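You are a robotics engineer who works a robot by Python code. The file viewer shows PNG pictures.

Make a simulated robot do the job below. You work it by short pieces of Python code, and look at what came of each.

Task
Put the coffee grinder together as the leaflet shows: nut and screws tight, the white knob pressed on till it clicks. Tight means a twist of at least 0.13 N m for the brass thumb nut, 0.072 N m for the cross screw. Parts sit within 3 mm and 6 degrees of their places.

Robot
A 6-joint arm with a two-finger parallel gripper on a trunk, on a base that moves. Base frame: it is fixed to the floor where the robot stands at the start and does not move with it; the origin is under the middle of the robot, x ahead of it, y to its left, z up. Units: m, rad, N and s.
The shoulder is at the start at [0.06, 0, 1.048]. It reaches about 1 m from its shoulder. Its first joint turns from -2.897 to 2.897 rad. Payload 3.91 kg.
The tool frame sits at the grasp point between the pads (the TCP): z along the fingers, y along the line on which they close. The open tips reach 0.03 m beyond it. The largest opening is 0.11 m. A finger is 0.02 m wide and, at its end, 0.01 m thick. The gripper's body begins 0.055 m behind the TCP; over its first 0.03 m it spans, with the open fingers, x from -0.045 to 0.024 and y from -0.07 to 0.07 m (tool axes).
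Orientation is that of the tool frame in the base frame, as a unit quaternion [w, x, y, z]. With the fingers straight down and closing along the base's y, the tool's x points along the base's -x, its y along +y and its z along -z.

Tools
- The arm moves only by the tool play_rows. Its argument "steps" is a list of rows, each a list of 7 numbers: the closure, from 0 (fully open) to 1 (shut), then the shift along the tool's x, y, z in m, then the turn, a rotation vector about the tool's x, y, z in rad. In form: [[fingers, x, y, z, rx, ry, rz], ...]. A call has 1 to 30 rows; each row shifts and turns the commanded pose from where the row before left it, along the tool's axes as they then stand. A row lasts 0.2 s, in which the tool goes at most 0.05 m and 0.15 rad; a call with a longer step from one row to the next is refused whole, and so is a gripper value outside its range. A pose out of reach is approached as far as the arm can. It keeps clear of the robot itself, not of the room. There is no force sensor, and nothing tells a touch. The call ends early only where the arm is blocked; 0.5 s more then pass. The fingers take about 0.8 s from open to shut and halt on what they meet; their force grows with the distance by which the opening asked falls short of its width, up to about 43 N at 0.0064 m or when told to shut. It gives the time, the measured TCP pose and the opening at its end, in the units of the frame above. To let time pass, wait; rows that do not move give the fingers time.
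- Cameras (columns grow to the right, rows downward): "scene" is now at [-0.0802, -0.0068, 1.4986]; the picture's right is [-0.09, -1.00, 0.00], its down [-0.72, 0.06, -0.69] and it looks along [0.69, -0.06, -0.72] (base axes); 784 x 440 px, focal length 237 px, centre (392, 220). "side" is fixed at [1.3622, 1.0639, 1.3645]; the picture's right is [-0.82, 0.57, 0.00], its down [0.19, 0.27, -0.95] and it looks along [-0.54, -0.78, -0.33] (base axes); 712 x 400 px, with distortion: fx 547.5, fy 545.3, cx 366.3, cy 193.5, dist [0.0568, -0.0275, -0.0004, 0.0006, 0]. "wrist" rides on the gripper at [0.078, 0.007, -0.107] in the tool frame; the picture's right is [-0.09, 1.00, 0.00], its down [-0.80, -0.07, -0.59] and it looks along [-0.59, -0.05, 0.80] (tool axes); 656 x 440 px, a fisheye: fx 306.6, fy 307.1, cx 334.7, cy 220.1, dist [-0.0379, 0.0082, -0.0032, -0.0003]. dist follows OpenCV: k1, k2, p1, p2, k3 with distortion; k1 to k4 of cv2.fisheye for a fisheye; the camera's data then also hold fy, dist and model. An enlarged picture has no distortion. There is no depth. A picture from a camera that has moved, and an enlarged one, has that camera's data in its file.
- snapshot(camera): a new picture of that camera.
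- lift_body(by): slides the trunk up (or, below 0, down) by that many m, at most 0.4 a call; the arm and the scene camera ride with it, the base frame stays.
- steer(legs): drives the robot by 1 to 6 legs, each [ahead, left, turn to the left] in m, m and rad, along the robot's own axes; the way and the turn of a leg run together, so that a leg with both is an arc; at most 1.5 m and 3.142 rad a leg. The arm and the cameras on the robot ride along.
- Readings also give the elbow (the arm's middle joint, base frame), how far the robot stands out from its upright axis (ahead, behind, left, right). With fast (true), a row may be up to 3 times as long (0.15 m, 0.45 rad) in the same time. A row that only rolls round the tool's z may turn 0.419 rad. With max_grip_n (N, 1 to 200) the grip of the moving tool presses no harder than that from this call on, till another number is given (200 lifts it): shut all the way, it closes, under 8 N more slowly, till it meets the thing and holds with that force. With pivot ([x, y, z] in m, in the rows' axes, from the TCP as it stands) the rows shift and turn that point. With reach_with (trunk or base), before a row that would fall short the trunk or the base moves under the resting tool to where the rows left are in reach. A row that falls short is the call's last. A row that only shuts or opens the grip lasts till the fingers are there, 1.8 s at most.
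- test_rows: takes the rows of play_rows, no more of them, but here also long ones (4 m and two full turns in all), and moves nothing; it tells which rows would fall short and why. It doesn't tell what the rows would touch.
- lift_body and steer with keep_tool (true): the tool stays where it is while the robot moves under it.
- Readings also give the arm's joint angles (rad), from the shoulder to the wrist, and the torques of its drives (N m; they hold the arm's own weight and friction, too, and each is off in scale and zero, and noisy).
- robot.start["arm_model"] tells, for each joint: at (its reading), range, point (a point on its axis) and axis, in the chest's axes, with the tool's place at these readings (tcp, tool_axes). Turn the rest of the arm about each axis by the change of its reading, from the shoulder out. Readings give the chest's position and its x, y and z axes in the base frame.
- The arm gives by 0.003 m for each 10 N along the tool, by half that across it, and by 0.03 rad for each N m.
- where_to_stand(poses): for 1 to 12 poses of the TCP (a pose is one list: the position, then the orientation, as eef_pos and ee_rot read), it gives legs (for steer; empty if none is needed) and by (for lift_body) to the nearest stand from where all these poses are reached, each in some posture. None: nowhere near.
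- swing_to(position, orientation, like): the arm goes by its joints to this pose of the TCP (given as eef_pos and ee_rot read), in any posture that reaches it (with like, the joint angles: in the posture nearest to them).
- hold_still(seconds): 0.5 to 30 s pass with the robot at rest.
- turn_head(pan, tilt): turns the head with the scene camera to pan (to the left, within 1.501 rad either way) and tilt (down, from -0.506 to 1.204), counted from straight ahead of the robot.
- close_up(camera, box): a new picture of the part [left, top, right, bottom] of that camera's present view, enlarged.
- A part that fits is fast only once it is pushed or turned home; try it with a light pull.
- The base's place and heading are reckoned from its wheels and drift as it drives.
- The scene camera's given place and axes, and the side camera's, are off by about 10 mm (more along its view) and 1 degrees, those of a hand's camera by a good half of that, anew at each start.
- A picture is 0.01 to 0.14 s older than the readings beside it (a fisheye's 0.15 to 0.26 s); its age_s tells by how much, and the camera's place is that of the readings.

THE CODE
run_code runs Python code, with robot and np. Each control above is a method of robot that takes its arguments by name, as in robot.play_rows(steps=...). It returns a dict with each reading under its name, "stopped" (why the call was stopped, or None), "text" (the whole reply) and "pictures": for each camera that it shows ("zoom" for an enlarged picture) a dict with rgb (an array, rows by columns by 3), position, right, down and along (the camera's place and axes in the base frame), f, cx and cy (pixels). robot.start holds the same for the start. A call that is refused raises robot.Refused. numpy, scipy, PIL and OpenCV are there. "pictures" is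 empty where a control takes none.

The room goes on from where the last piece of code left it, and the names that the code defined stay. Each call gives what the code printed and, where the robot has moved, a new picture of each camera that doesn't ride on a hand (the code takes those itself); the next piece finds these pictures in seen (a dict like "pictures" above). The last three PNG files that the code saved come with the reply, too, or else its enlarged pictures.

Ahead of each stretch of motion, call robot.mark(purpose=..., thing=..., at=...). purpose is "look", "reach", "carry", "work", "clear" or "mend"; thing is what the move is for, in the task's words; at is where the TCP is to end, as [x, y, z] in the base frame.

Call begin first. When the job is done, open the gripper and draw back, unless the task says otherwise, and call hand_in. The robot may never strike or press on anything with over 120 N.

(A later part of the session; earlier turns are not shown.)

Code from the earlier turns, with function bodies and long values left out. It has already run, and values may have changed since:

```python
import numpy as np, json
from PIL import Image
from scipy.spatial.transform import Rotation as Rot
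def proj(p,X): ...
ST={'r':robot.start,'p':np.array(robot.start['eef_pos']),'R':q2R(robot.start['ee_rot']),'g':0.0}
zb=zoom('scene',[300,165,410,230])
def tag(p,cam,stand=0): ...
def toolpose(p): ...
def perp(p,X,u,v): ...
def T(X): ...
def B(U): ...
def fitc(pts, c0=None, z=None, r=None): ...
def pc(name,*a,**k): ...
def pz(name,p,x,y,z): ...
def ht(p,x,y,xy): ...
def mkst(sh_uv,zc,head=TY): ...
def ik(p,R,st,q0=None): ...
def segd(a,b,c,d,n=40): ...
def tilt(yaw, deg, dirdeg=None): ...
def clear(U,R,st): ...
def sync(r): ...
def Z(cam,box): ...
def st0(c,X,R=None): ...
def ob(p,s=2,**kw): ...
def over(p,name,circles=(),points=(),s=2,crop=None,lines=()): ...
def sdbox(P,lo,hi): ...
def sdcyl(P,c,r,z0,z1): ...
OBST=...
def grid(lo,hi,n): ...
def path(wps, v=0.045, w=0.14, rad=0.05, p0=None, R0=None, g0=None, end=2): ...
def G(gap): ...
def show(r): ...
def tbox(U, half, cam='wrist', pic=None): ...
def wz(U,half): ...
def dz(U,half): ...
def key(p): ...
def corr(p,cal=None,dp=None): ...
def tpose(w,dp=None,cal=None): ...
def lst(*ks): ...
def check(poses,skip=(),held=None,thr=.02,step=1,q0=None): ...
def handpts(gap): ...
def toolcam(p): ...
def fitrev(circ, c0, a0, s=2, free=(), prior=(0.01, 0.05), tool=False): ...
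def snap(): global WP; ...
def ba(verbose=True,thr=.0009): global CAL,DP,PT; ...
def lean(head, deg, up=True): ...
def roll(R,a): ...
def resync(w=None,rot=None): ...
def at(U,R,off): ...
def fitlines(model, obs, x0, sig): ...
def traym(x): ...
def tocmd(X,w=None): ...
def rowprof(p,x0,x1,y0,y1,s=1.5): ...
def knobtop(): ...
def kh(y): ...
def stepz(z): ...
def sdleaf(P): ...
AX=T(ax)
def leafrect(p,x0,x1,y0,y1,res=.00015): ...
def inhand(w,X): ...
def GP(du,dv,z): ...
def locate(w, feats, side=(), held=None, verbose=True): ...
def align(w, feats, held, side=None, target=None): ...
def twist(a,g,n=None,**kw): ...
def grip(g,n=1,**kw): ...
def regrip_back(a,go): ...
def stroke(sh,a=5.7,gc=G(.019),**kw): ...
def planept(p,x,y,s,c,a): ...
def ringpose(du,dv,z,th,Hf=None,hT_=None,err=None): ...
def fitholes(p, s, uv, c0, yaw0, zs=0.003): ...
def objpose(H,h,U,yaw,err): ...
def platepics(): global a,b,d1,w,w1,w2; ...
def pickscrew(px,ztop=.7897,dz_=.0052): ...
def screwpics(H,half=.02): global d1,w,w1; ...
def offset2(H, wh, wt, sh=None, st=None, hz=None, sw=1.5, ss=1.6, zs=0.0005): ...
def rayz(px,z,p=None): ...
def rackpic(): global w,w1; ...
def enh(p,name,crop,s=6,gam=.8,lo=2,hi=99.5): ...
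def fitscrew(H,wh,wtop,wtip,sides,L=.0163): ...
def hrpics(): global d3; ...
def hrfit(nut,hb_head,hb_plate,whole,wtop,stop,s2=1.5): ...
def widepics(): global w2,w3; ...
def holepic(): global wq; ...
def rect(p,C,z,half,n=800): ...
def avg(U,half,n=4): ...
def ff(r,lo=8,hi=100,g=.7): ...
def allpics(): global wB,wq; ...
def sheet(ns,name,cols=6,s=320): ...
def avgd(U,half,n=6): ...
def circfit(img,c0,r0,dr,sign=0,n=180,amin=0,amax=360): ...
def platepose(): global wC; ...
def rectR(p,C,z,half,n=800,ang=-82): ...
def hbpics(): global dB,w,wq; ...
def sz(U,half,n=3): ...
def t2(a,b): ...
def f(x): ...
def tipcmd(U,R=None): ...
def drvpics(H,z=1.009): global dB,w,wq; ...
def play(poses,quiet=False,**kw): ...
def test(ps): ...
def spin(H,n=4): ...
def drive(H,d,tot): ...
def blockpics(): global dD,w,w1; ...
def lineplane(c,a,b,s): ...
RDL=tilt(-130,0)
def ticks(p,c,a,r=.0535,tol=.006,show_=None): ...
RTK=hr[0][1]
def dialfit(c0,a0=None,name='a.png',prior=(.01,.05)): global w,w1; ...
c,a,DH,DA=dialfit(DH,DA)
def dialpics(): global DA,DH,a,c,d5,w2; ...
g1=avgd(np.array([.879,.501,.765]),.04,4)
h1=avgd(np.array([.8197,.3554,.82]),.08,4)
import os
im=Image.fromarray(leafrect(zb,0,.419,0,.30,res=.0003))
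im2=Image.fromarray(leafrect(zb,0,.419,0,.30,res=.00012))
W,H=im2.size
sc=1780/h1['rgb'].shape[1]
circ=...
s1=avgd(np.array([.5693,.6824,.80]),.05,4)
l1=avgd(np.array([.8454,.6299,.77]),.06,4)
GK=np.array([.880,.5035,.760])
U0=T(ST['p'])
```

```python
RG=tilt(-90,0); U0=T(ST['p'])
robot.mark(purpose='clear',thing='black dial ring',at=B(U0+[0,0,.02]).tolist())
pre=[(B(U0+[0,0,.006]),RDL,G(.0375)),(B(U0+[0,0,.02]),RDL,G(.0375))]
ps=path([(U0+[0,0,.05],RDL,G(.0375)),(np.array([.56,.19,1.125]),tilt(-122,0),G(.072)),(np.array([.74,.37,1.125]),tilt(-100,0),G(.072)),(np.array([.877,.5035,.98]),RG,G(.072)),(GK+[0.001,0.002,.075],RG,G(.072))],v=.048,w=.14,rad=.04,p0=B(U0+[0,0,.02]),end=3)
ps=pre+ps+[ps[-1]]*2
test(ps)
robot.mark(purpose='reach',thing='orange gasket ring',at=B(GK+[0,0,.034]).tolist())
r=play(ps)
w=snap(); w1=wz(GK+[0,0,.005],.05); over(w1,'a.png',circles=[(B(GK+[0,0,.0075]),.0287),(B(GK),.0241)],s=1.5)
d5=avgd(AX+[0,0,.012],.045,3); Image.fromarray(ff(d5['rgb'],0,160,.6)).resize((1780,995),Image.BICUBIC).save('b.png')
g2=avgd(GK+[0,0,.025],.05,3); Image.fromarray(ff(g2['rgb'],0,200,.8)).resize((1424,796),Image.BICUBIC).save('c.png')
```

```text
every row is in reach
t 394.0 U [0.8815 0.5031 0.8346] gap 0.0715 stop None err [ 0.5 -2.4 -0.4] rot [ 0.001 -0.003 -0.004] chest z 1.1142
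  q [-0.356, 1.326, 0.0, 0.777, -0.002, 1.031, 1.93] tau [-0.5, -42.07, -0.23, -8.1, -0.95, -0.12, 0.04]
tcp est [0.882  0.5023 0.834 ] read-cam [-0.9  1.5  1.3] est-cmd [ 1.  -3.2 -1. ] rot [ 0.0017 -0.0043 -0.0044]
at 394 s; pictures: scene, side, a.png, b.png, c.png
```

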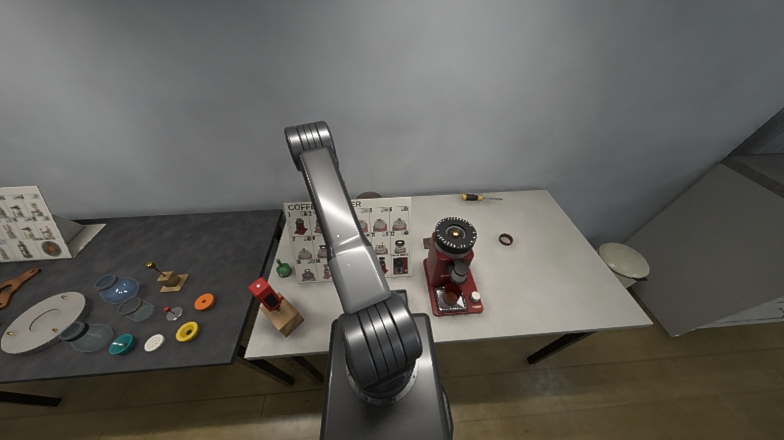

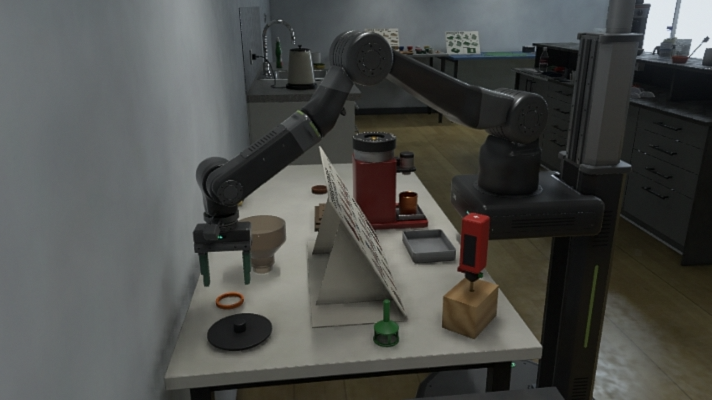

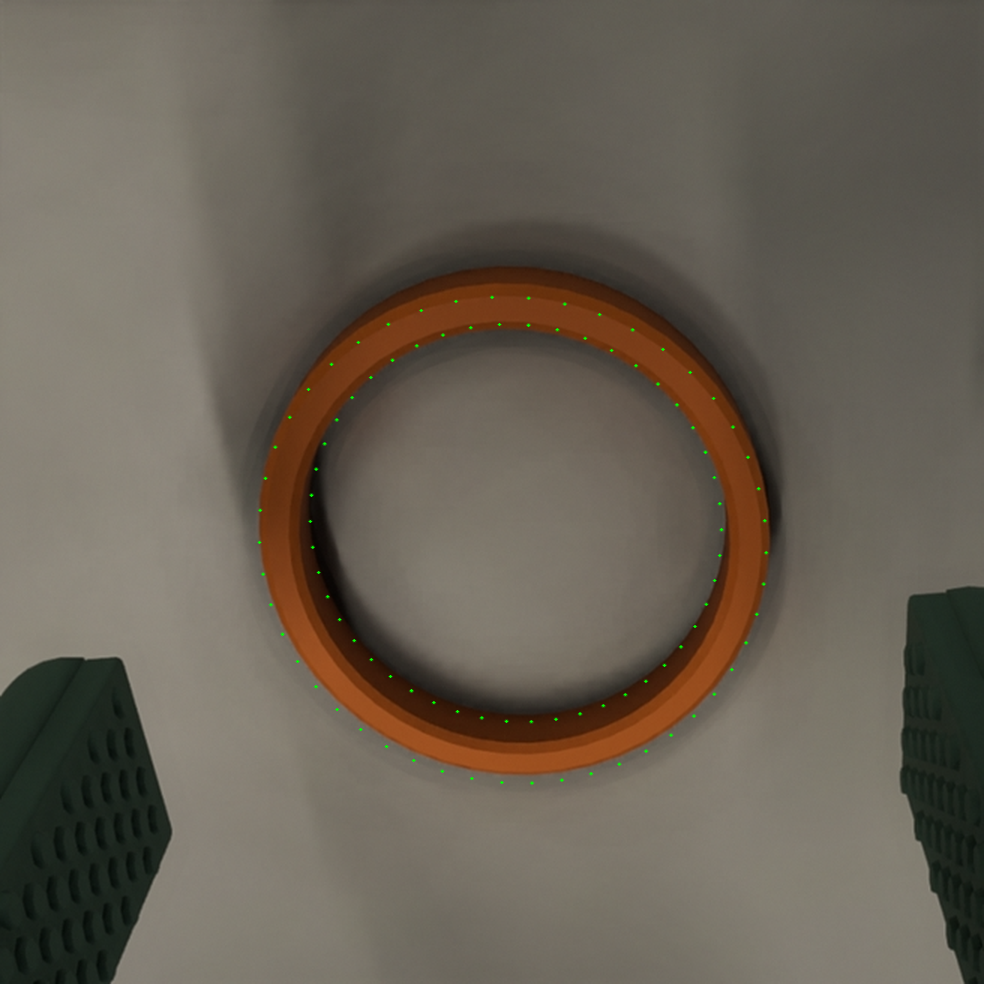

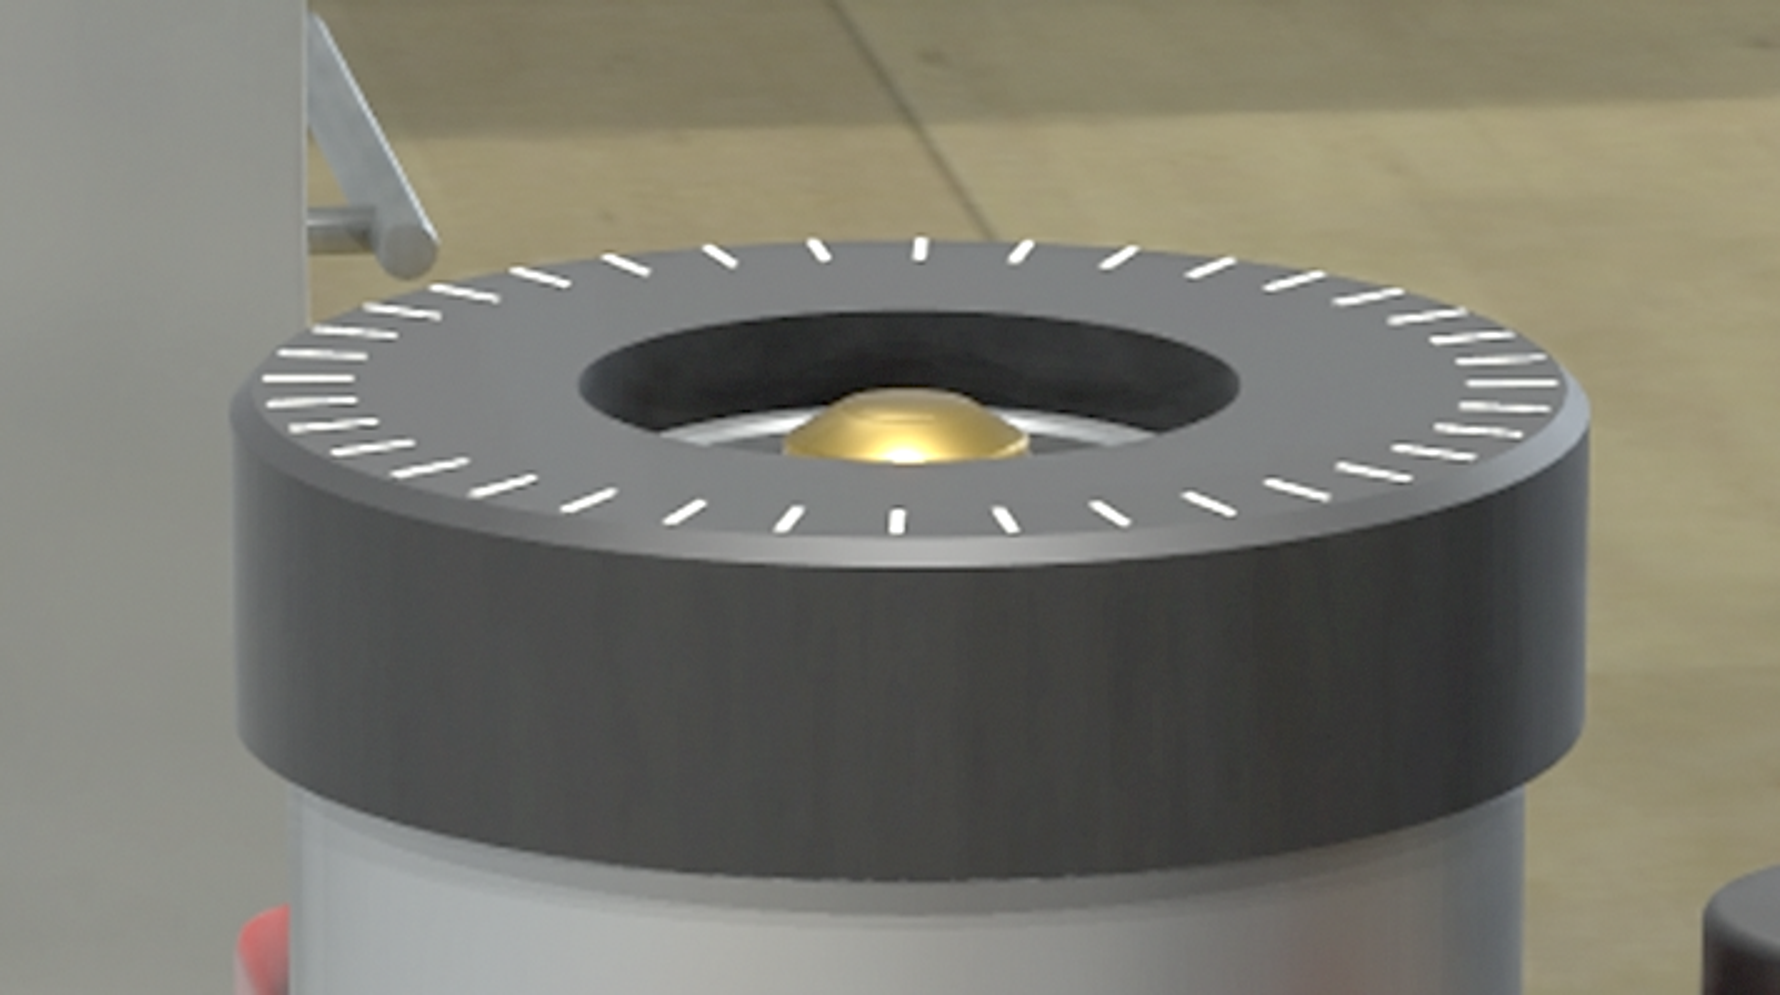

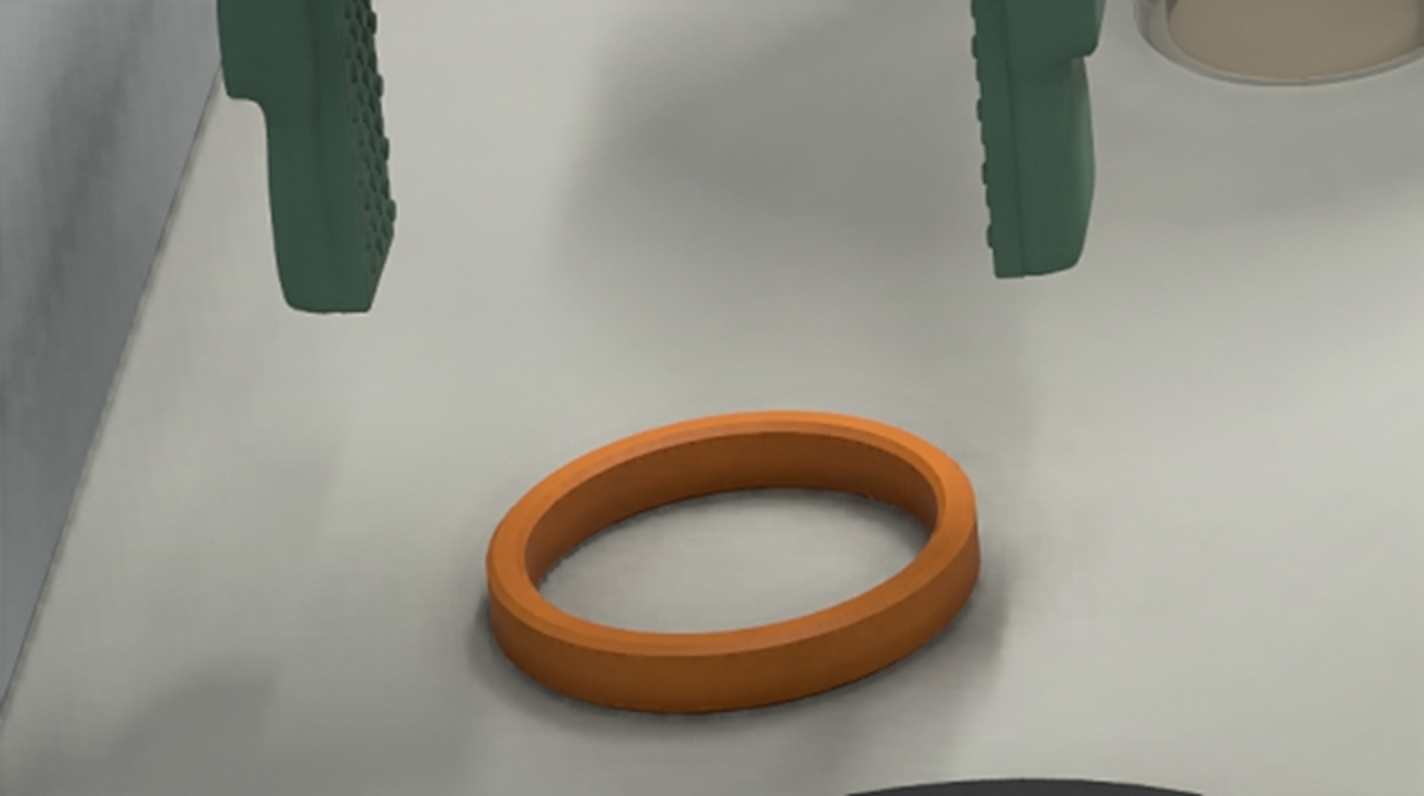

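```python
from scipy.ndimage import map_coordinates
def orange(rgb):
    r=np.asarray(rgb,np.float32)+4; return (r[...,0]-r[...,2])/(r[...,0]+r[...,2])
def edgepts(p,F,c,a,h,r,angs,rising,thr=.3,span=.0035):
    # radial search of a threshold crossing of field F round circle (h,r); angs measured from the direction to the camera
    q=corr(p); e1=np.array(q['position'])-c; e1-=a*(e1@a); e1/=np.linalg.norm(e1); e2=np.cross(a,e1); out=[]
    for t in np.radians(angs):
        d=np.cos(t)*e1+np.sin(t)*e2; s=np.linspace(-span,span,141); uv=proj(q,c+a*h+np.outer(r+s,d))
        f=map_coordinates(F,[uv[:,1]-.5,uv[:,0]-.5],order=1,mode='nearest')-thr
        if not rising: f=-f
        k=np.where((f[:-1]<0)&(f[1:]>=0))[0]
        if len(k)==1: k=k[0]; al=-f[k]/(f[k+1]-f[k]); out.append(uv[k]*(1-al)+uv[k+1]*al)
    return out
GRO,GRI,GH=.0288,.0241,.0078
def gaskfit(p,c,a,prior=(.01,.02),free=(),name='a.png'):
    F=orange(p['rgb']); near=np.arange(-60,61,10); far=np.arange(120,241,10)
    for it in range(2):
        circ=[[p,0,GRO,edgepts(p,F,c,a,0,GRO,near,False),1],[p,GH,GRO,edgepts(p,F,c,a,GH,GRO,far,False),1],[p,GH,GRI,edgepts(p,F,c,a,GH,GRI,near,True),1],[p,0,GRI,edgepts(p,F,c,a,0,GRI,far,True),1]]
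        c,a,hr=fitrev(circ,c,a,prior=prior,free=free)
    print([len(x[3]) for x in circ]); q=dict(p); q['rgb']=ff(p['rgb'],0,200,.7)
    Ra=Rot.align_vectors([a],[[0,0,1]])[0].as_matrix()
    over(q,name,circles=[(c+a*GH,GRO,Ra),(c,GRI,Ra)],s=1.5); return c,a
cg,ag=gaskfit(w1,B(GK+[0,.0015,0]),np.array([0,0,1.]))
cg2,ag2=gaskfit(w1,cg,ag,free=[(0,'r'),(1,'r'),(1,'h'),(2,'r'),(2,'h'),(3,'r')],prior=(np.array([.01,.01,.0003]),.005))
print(inhand(w,cg)[0]*1000, tocmd(cg))
```

```text
c [0.8803 0.5044 0.7592] +- [0.08 0.08 0.27] axis [0.0018 0.0227 0.9997] h,r [[0.0, 0.0288], [0.0078, 0.0288], [0.0078, 0.0241], [0.0, 0.0241]] rms px 0.51
c [0.8803 0.5044 0.7591] +- [0.08 0.08 0.27] axis [0.0029 0.0241 0.9997] h,r [[0.0, 0.0288], [0.0078, 0.0288], [0.0078, 0.0241], [0.0, 0.0241]] rms px 0.51
[13, 13, 13, 13]
c [0.8802 0.5043 0.7591] +- [0.13 0.16 0.3 ] axis [0.0026 0.022  0.9998] h,r [[0.0, 0.0289], [0.0067, 0.0291], [0.0082, 0.0244], [0.0, 0.0241]] rms px 0.30
c [0.8802 0.5043 0.7591] +- [0.15 0.17 0.29] axis [0.002  0.02   0.9998] h,r [[0.0, 0.0289], [0.0069, 0.029], [0.0081, 0.0244], [0.0, 0.0241]] rms px 0.30
[13, 13, 13, 13]
[ 1.9492 -2.0227 74.87  ] [0.8793 0.5076 0.7601]
at 394 s; pictures: a.png
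```

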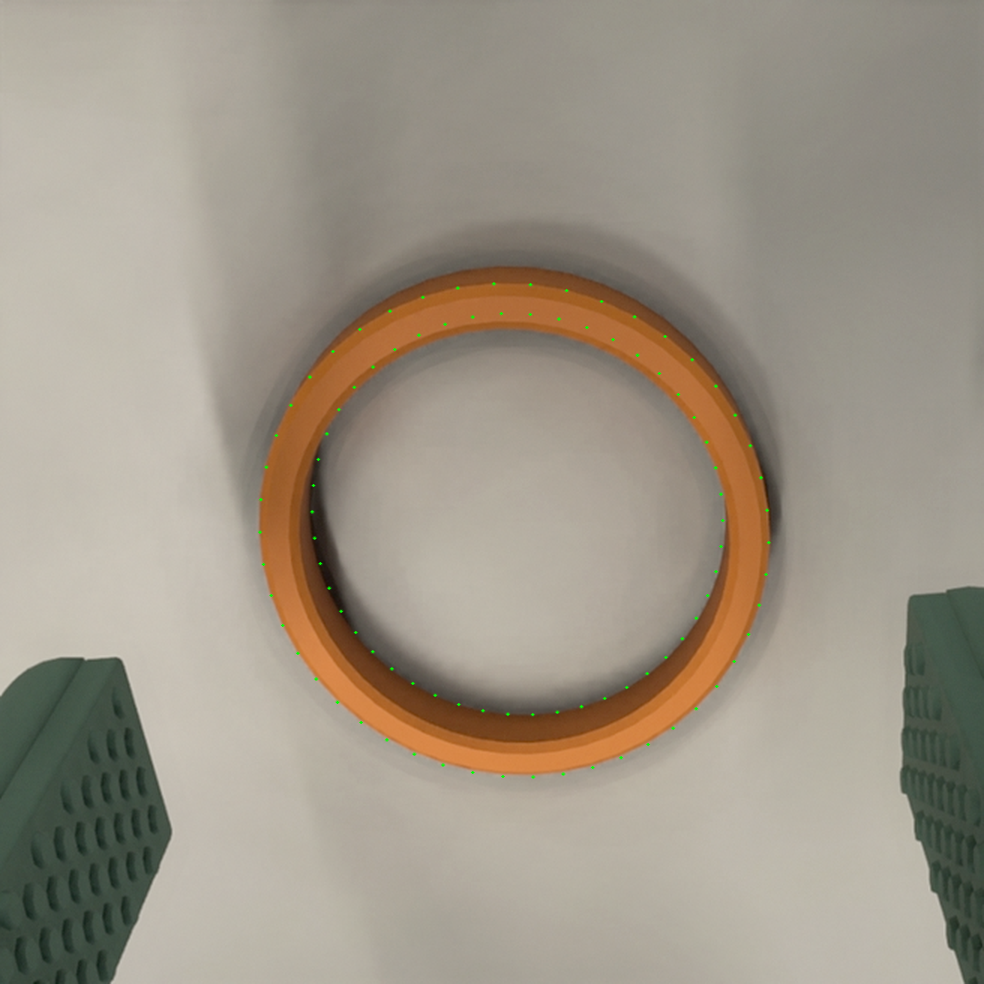

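```python
GK=np.array([.8803,.5044,.760]); U0=T(ST['p']); U1=np.array([.8795,.5073,.7955])
ps=[(B(U0+(U1-U0)*np.array([min(1,f*1.6),min(1,f*1.6),f])),RG,G(.066)) for f in (.35,.7,.92,1,1,1)]
r=play(ps)
w=snap(); w1=wz(GK+[0,0,.005],.05); cg,ag=gaskfit(w1,B(GK),np.array([0,0,1.]),prior=(.01,.003)); print(inhand(w,cg)[0]*1000)
g2=avgd(GK+[0,0,.01],.035,3); Image.fromarray(ff(g2['rgb'],0,200,.7)).resize((1780,995),Image.BICUBIC).save('c.png')
```

```text
t 395.3 U [0.8799 0.506  0.7935] gap 0.0656 stop None err [ 0.4 -1.3 -2. ] rot [-0.004  0.    -0.004] chest z 1.1142
  q [-0.361, 1.395, 0.0, 0.752, -0.003, 0.995, 1.937] tau [-0.05, -43.07, -0.4, -7.0, -0.92, -0.14, 0.0]
tcp est [0.8794 0.5056 0.7939] read-cam [ 0.9  0.6 -0.8] est-cmd [-0.1 -1.7 -1.6] rot [-0.003   0.0011 -0.0042]
c [0.8805 0.5055 0.7595] +- [0.07 0.07 0.17] axis [-0.0002  0.0059  1.    ] h,r [[0.0, 0.0288], [0.0078, 0.0288], [0.0078, 0.0241], [0.0, 0.0241]] rms px 0.74
c [0.8805 0.5054 0.7593] +- [0.07 0.07 0.17] axis [-0.0004  0.0101  0.9999] h,r [[0.0, 0.0288], [0.0078, 0.0288], [0.0078, 0.0241], [0.0, 0.0241]] rms px 0.69
[13, 13, 13, 13]
[-0.1489  1.1183 34.5971]
at 395 s; pictures: scene, side, a.png, c.png
```

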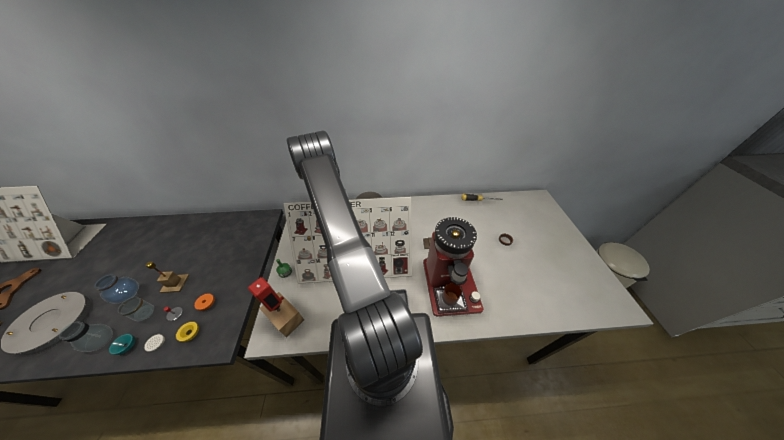

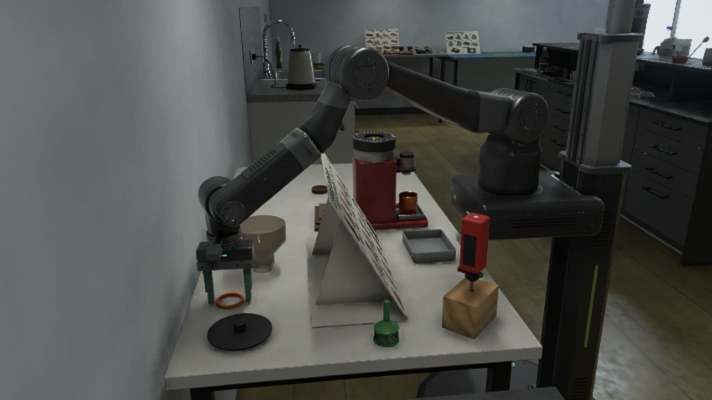

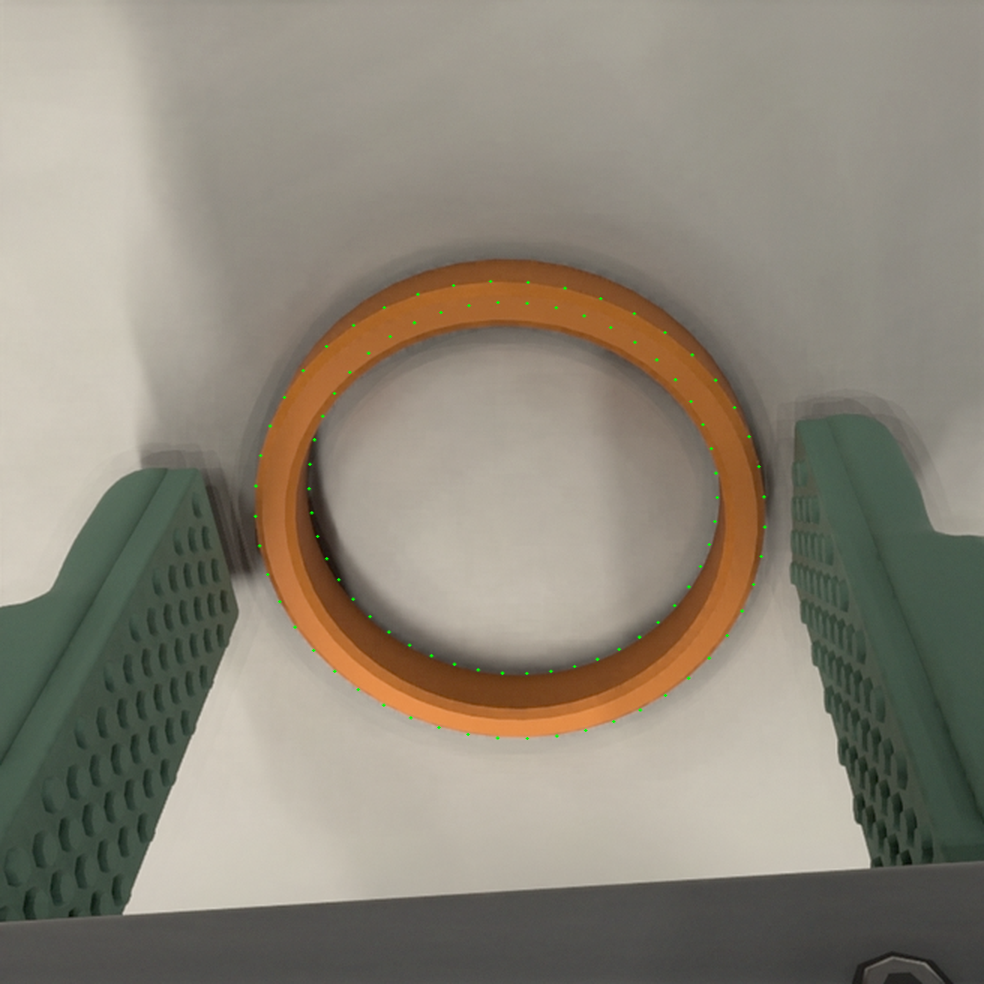

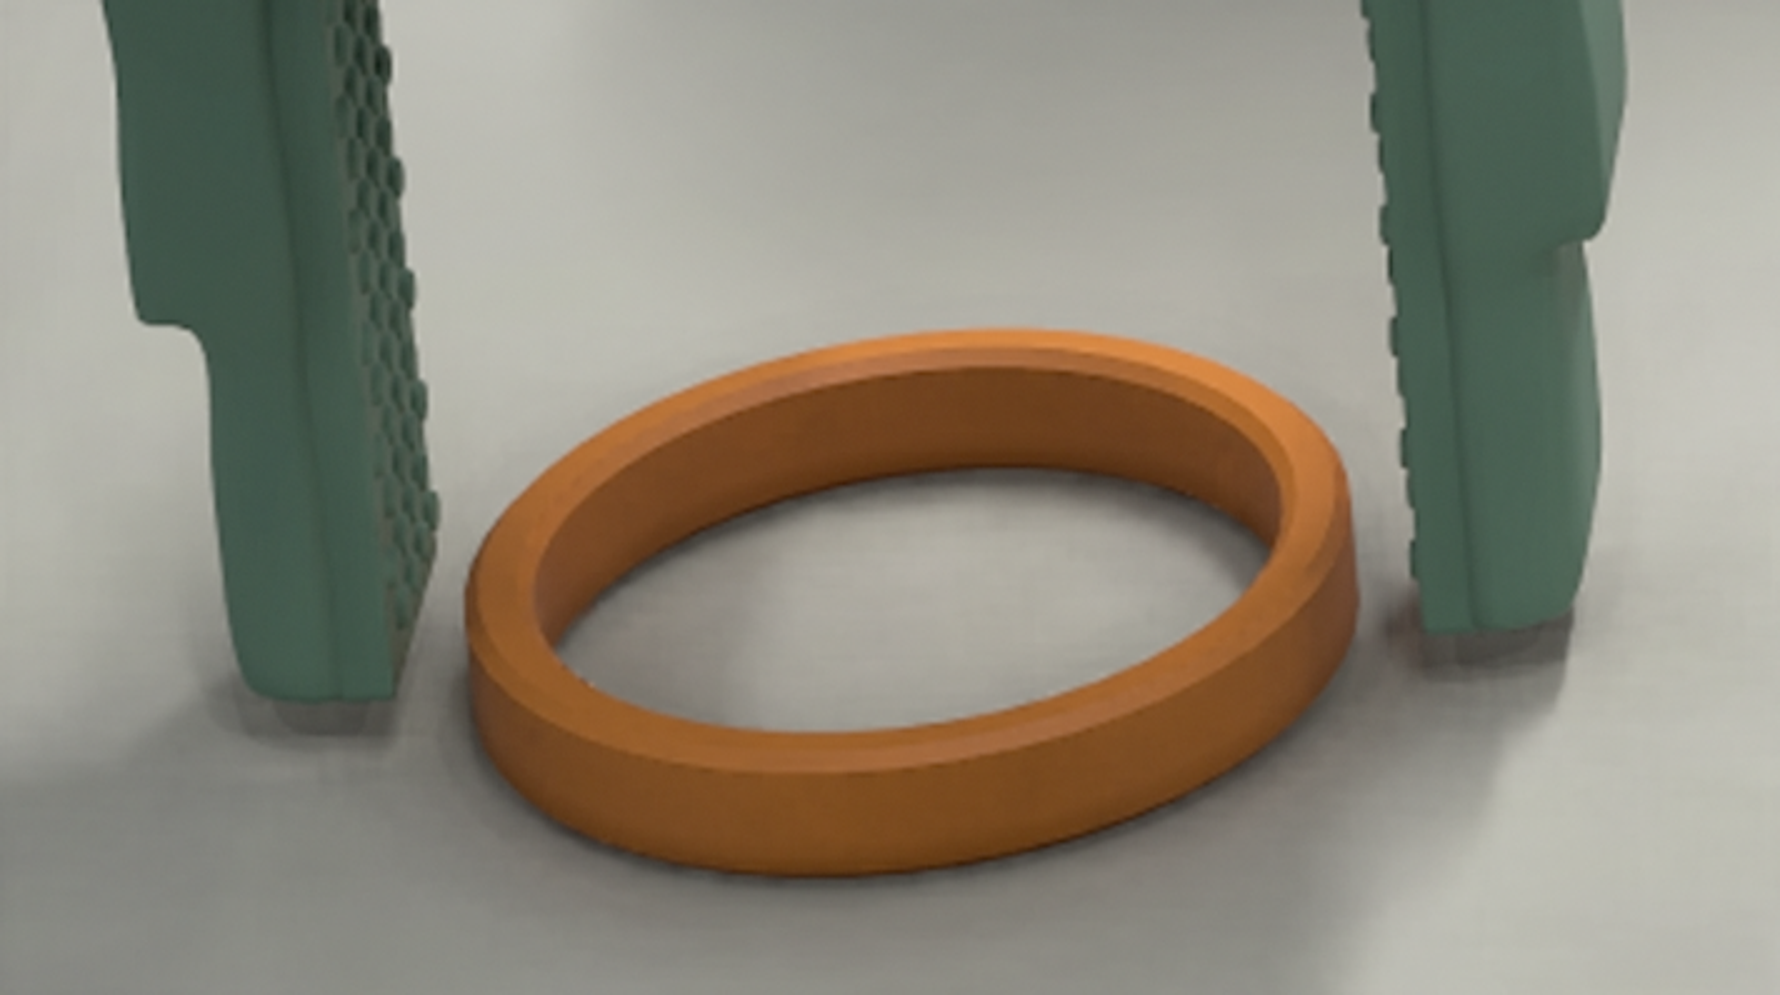

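```python
U0=T(ST['p']); ggk=G(.0545)
r=play([(B(U0),RG,G(.0595)),(B(U0),RG,ggk),(B(U0),RG,ggk)])
robot.mark(purpose='carry',thing='orange gasket ring',at=B(AX*[1,1,0]+[0,0,1.045]).tolist())
w=snap(); w1=wz(GK+[0,0,.005],.05); cg,ag=gaskfit(w1,B(GK),np.array([0,0,1.]),prior=(.01,.03)); print(inhand(w,cg)[0]*1000)
g2=avgd(GK+[0,0,.01],.035,3); Image.fromarray(ff(g2['rgb'],0,200,.7)).resize((1780,995),Image.BICUBIC).save('c.png')
```

```text
t 396.7 U [0.8785 0.5054 0.7939] gap 0.0569 stop None err [-1.  -1.9 -1.6] rot [-0.003 -0.001 -0.004] chest z 1.1142
  q [-0.361, 1.391, 0.0, 0.759, -0.002, 0.988, 1.936] tau [-0.32, -43.2, -0.21, -7.22, -0.96, -0.09, 0.06]
tcp est [0.8786 0.5056 0.7945] read-cam [-0.1 -0.4 -1.2] est-cmd [-0.9 -1.7 -1. ] rot [-0.0033 -0.0016 -0.0046]
c [0.8789 0.5055 0.7596] +- [0.08 0.1  0.24] axis [-0.0019  0.0224  0.9997] h,r [[0.0, 0.0288], [0.0078, 0.0288], [0.0078, 0.0241], [0.0, 0.0241]] rms px 0.59
c [0.8789 0.5055 0.7595] +- [0.08 0.1  0.24] axis [-0.003   0.0248  0.9997] h,r [[0.0, 0.0288], [0.0078, 0.0288], [0.0078, 0.0241], [0.0, 0.0241]] rms px 0.56
[13, 13, 13, 13]
[ 0.0558  0.2505 35.0684]
at 397 s; pictures: scene, side, a.png, c.png
```

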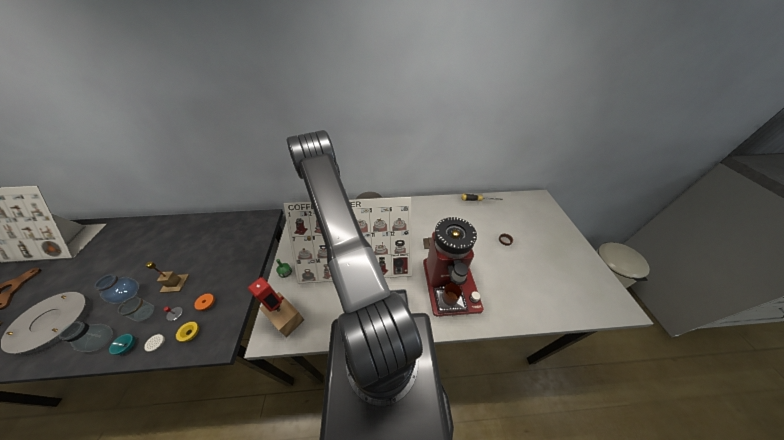

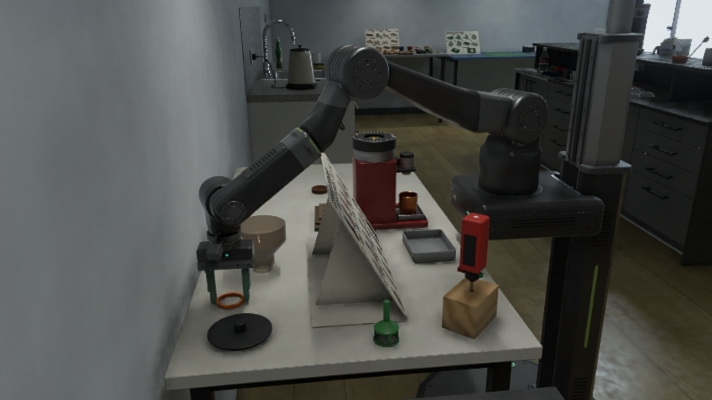

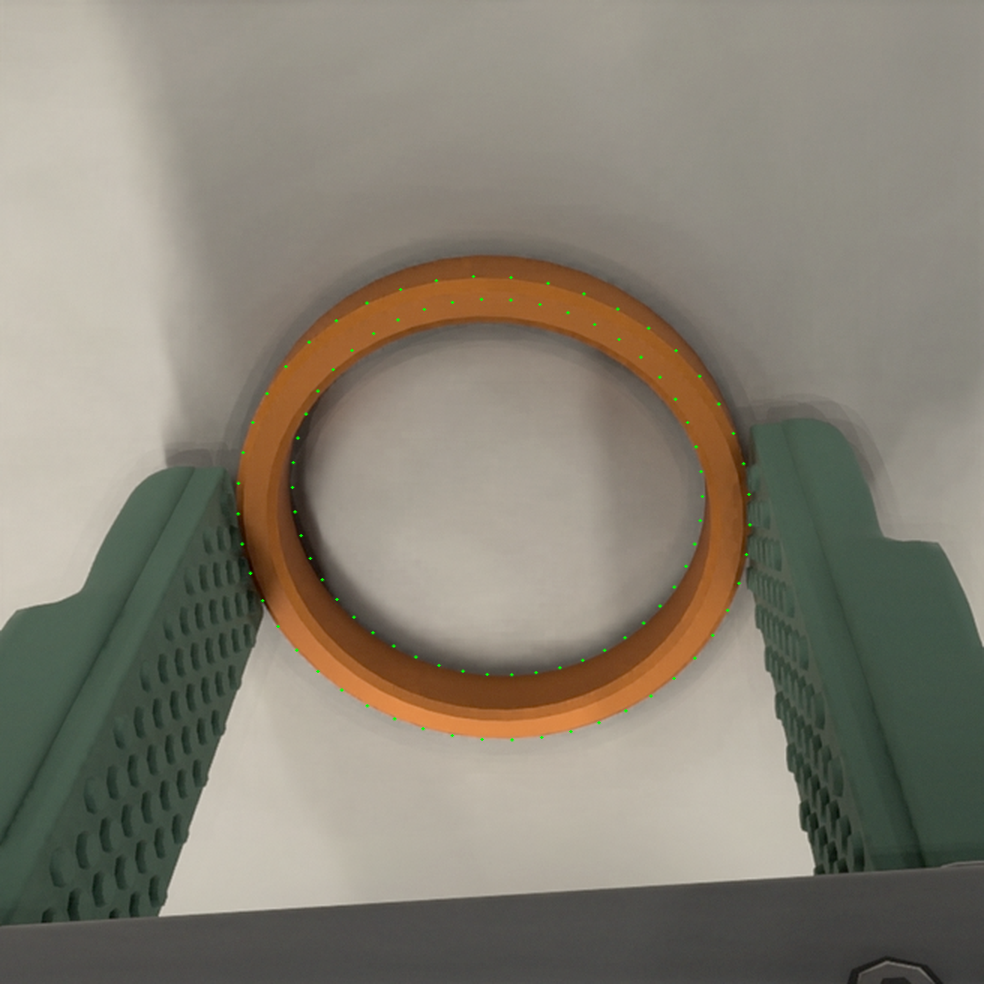

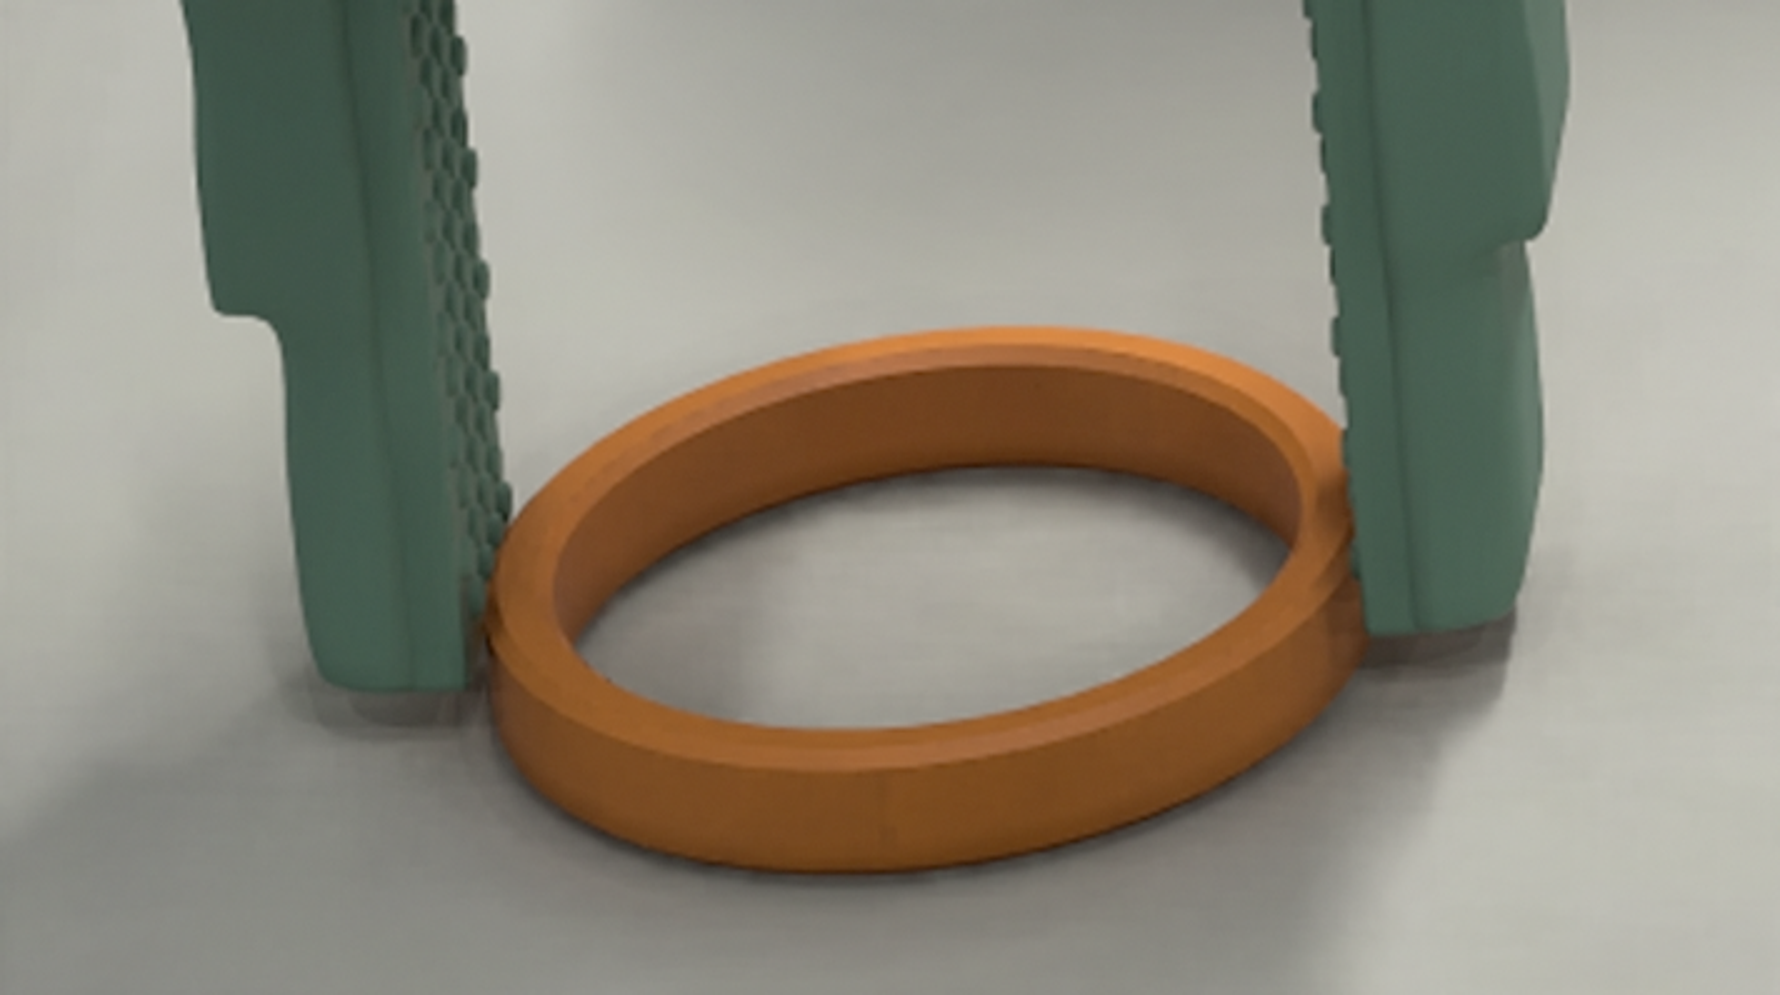

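```python
GHh=inhand(w,cg)[0]; U0=T(ST['p']); DT=1.019
tgt=np.array([AX[0],AX[1],DT+.035+.008])-np.array([-.0005,-.003,-.001])
ps=path([(U0+[0,0,.20],RG,ggk),(np.array([.76,.385,1.125]),RG,ggk),(np.array([.57,.15,1.125]),RG,ggk),(tgt+[0,0,.03],RG,ggk),(tgt,RG,ggk)],v=.046,w=.14,rad=.04,end=3)
ps=[(B(U0+[0,0,.008]),RG,ggk)]+ps+[ps[-1]]*2
check(ps,skip=('dial','nut','collar','plate','table'),thr=.03,held=.057); test(ps)
r=play(ps)
def gaskpics():
    global w,w1,cg,ag,c,a,d5,GHh
    w=snap(); tt,RR=tpose(w); w1=wz(AX*[1,1,0]+[0,0,1.021],.065)
    cg,ag=gaskfit(w1,tt+RR@GHh,-RR[:,2],prior=(.01,.05),name='x.png'); GHh=inhand(w,cg)[0]; print('in hand',GHh*1000)
    c0=B(AX*[1,1,0]+[0,0,DT]); tk=ticks(w1,c0,np.array([0,0,1.])); c,a,hr=fitrev([[w1,0,RTK,tk,1]],c0,[0,0,1],prior=(.01,.003)); print(len(tk),'gasket-dial',(T(cg-c)*1000).round(2))
    q=dict(w1); q['rgb']=ff(w1['rgb'],0,200,.7); over(q,'a.png',circles=[(c,.0295),(cg,GRI)],s=1.5)
    d5=avgd(AX+[0,0,.022],.036,3); Image.fromarray(ff(d5['rgb'],0,160,.6)).resize((1780,995),Image.BICUBIC).save('b.png')
gaskpics()
```

```text
n 24 close: {} 
 qmin [-0.37  0.33  0.    0.76 -0.    0.9   1.1 ] qmax [0.47 1.38 0.   1.84 0.   1.24 1.94] maxstep 0.1
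every row is in reach
t 402.5 U [0.5139 0.0922 1.0631] gap 0.0569 stop None err [-1.2 -1.4  0.1] rot [ 0.001 -0.003 -0.004] chest z 1.1144
  q [0.478, 0.405, 0.0, 1.829, 0.0, 0.904, 1.096] tau [-0.18, -19.21, -0.39, -6.7, -0.89, -0.09, 0.01]
tcp est [0.5134 0.091  1.0623] read-cam [0.9 2.4 1.6] est-cmd [-1.6 -2.6 -0.7] rot [-0.     -0.0023 -0.0052]
c [0.5138 0.0916 1.0283] +- [0.11 0.13 0.32] axis [-0.0036  0.0087  1.    ] h,r [[0.0, 0.0288], [0.0078, 0.0288], [0.0078, 0.0241], [0.0, 0.0241]] rms px 0.73
c [0.5138 0.0915 1.0282] +- [0.11 0.13 0.32] axis [-0.0038  0.0125  0.9999] h,r [[0.0, 0.0288], [0.0078, 0.0288], [0.0078, 0.0241], [0.0, 0.0241]] rms px 0.65
[12, 13, 12, 13]
in hand [ 0.4717  0.2641 34.1069]
c [0.5131 0.093  1.0187] +- [0.07 0.06 0.17] axis [-0.0007 -0.0001  1.    ] h,r [[0.0, 0.0536]] rms px 0.38
29 gasket-dial [ 0.65 -1.53  9.48]
at 403 s; pictures: scene, side, x.png, a.png, b.png
```

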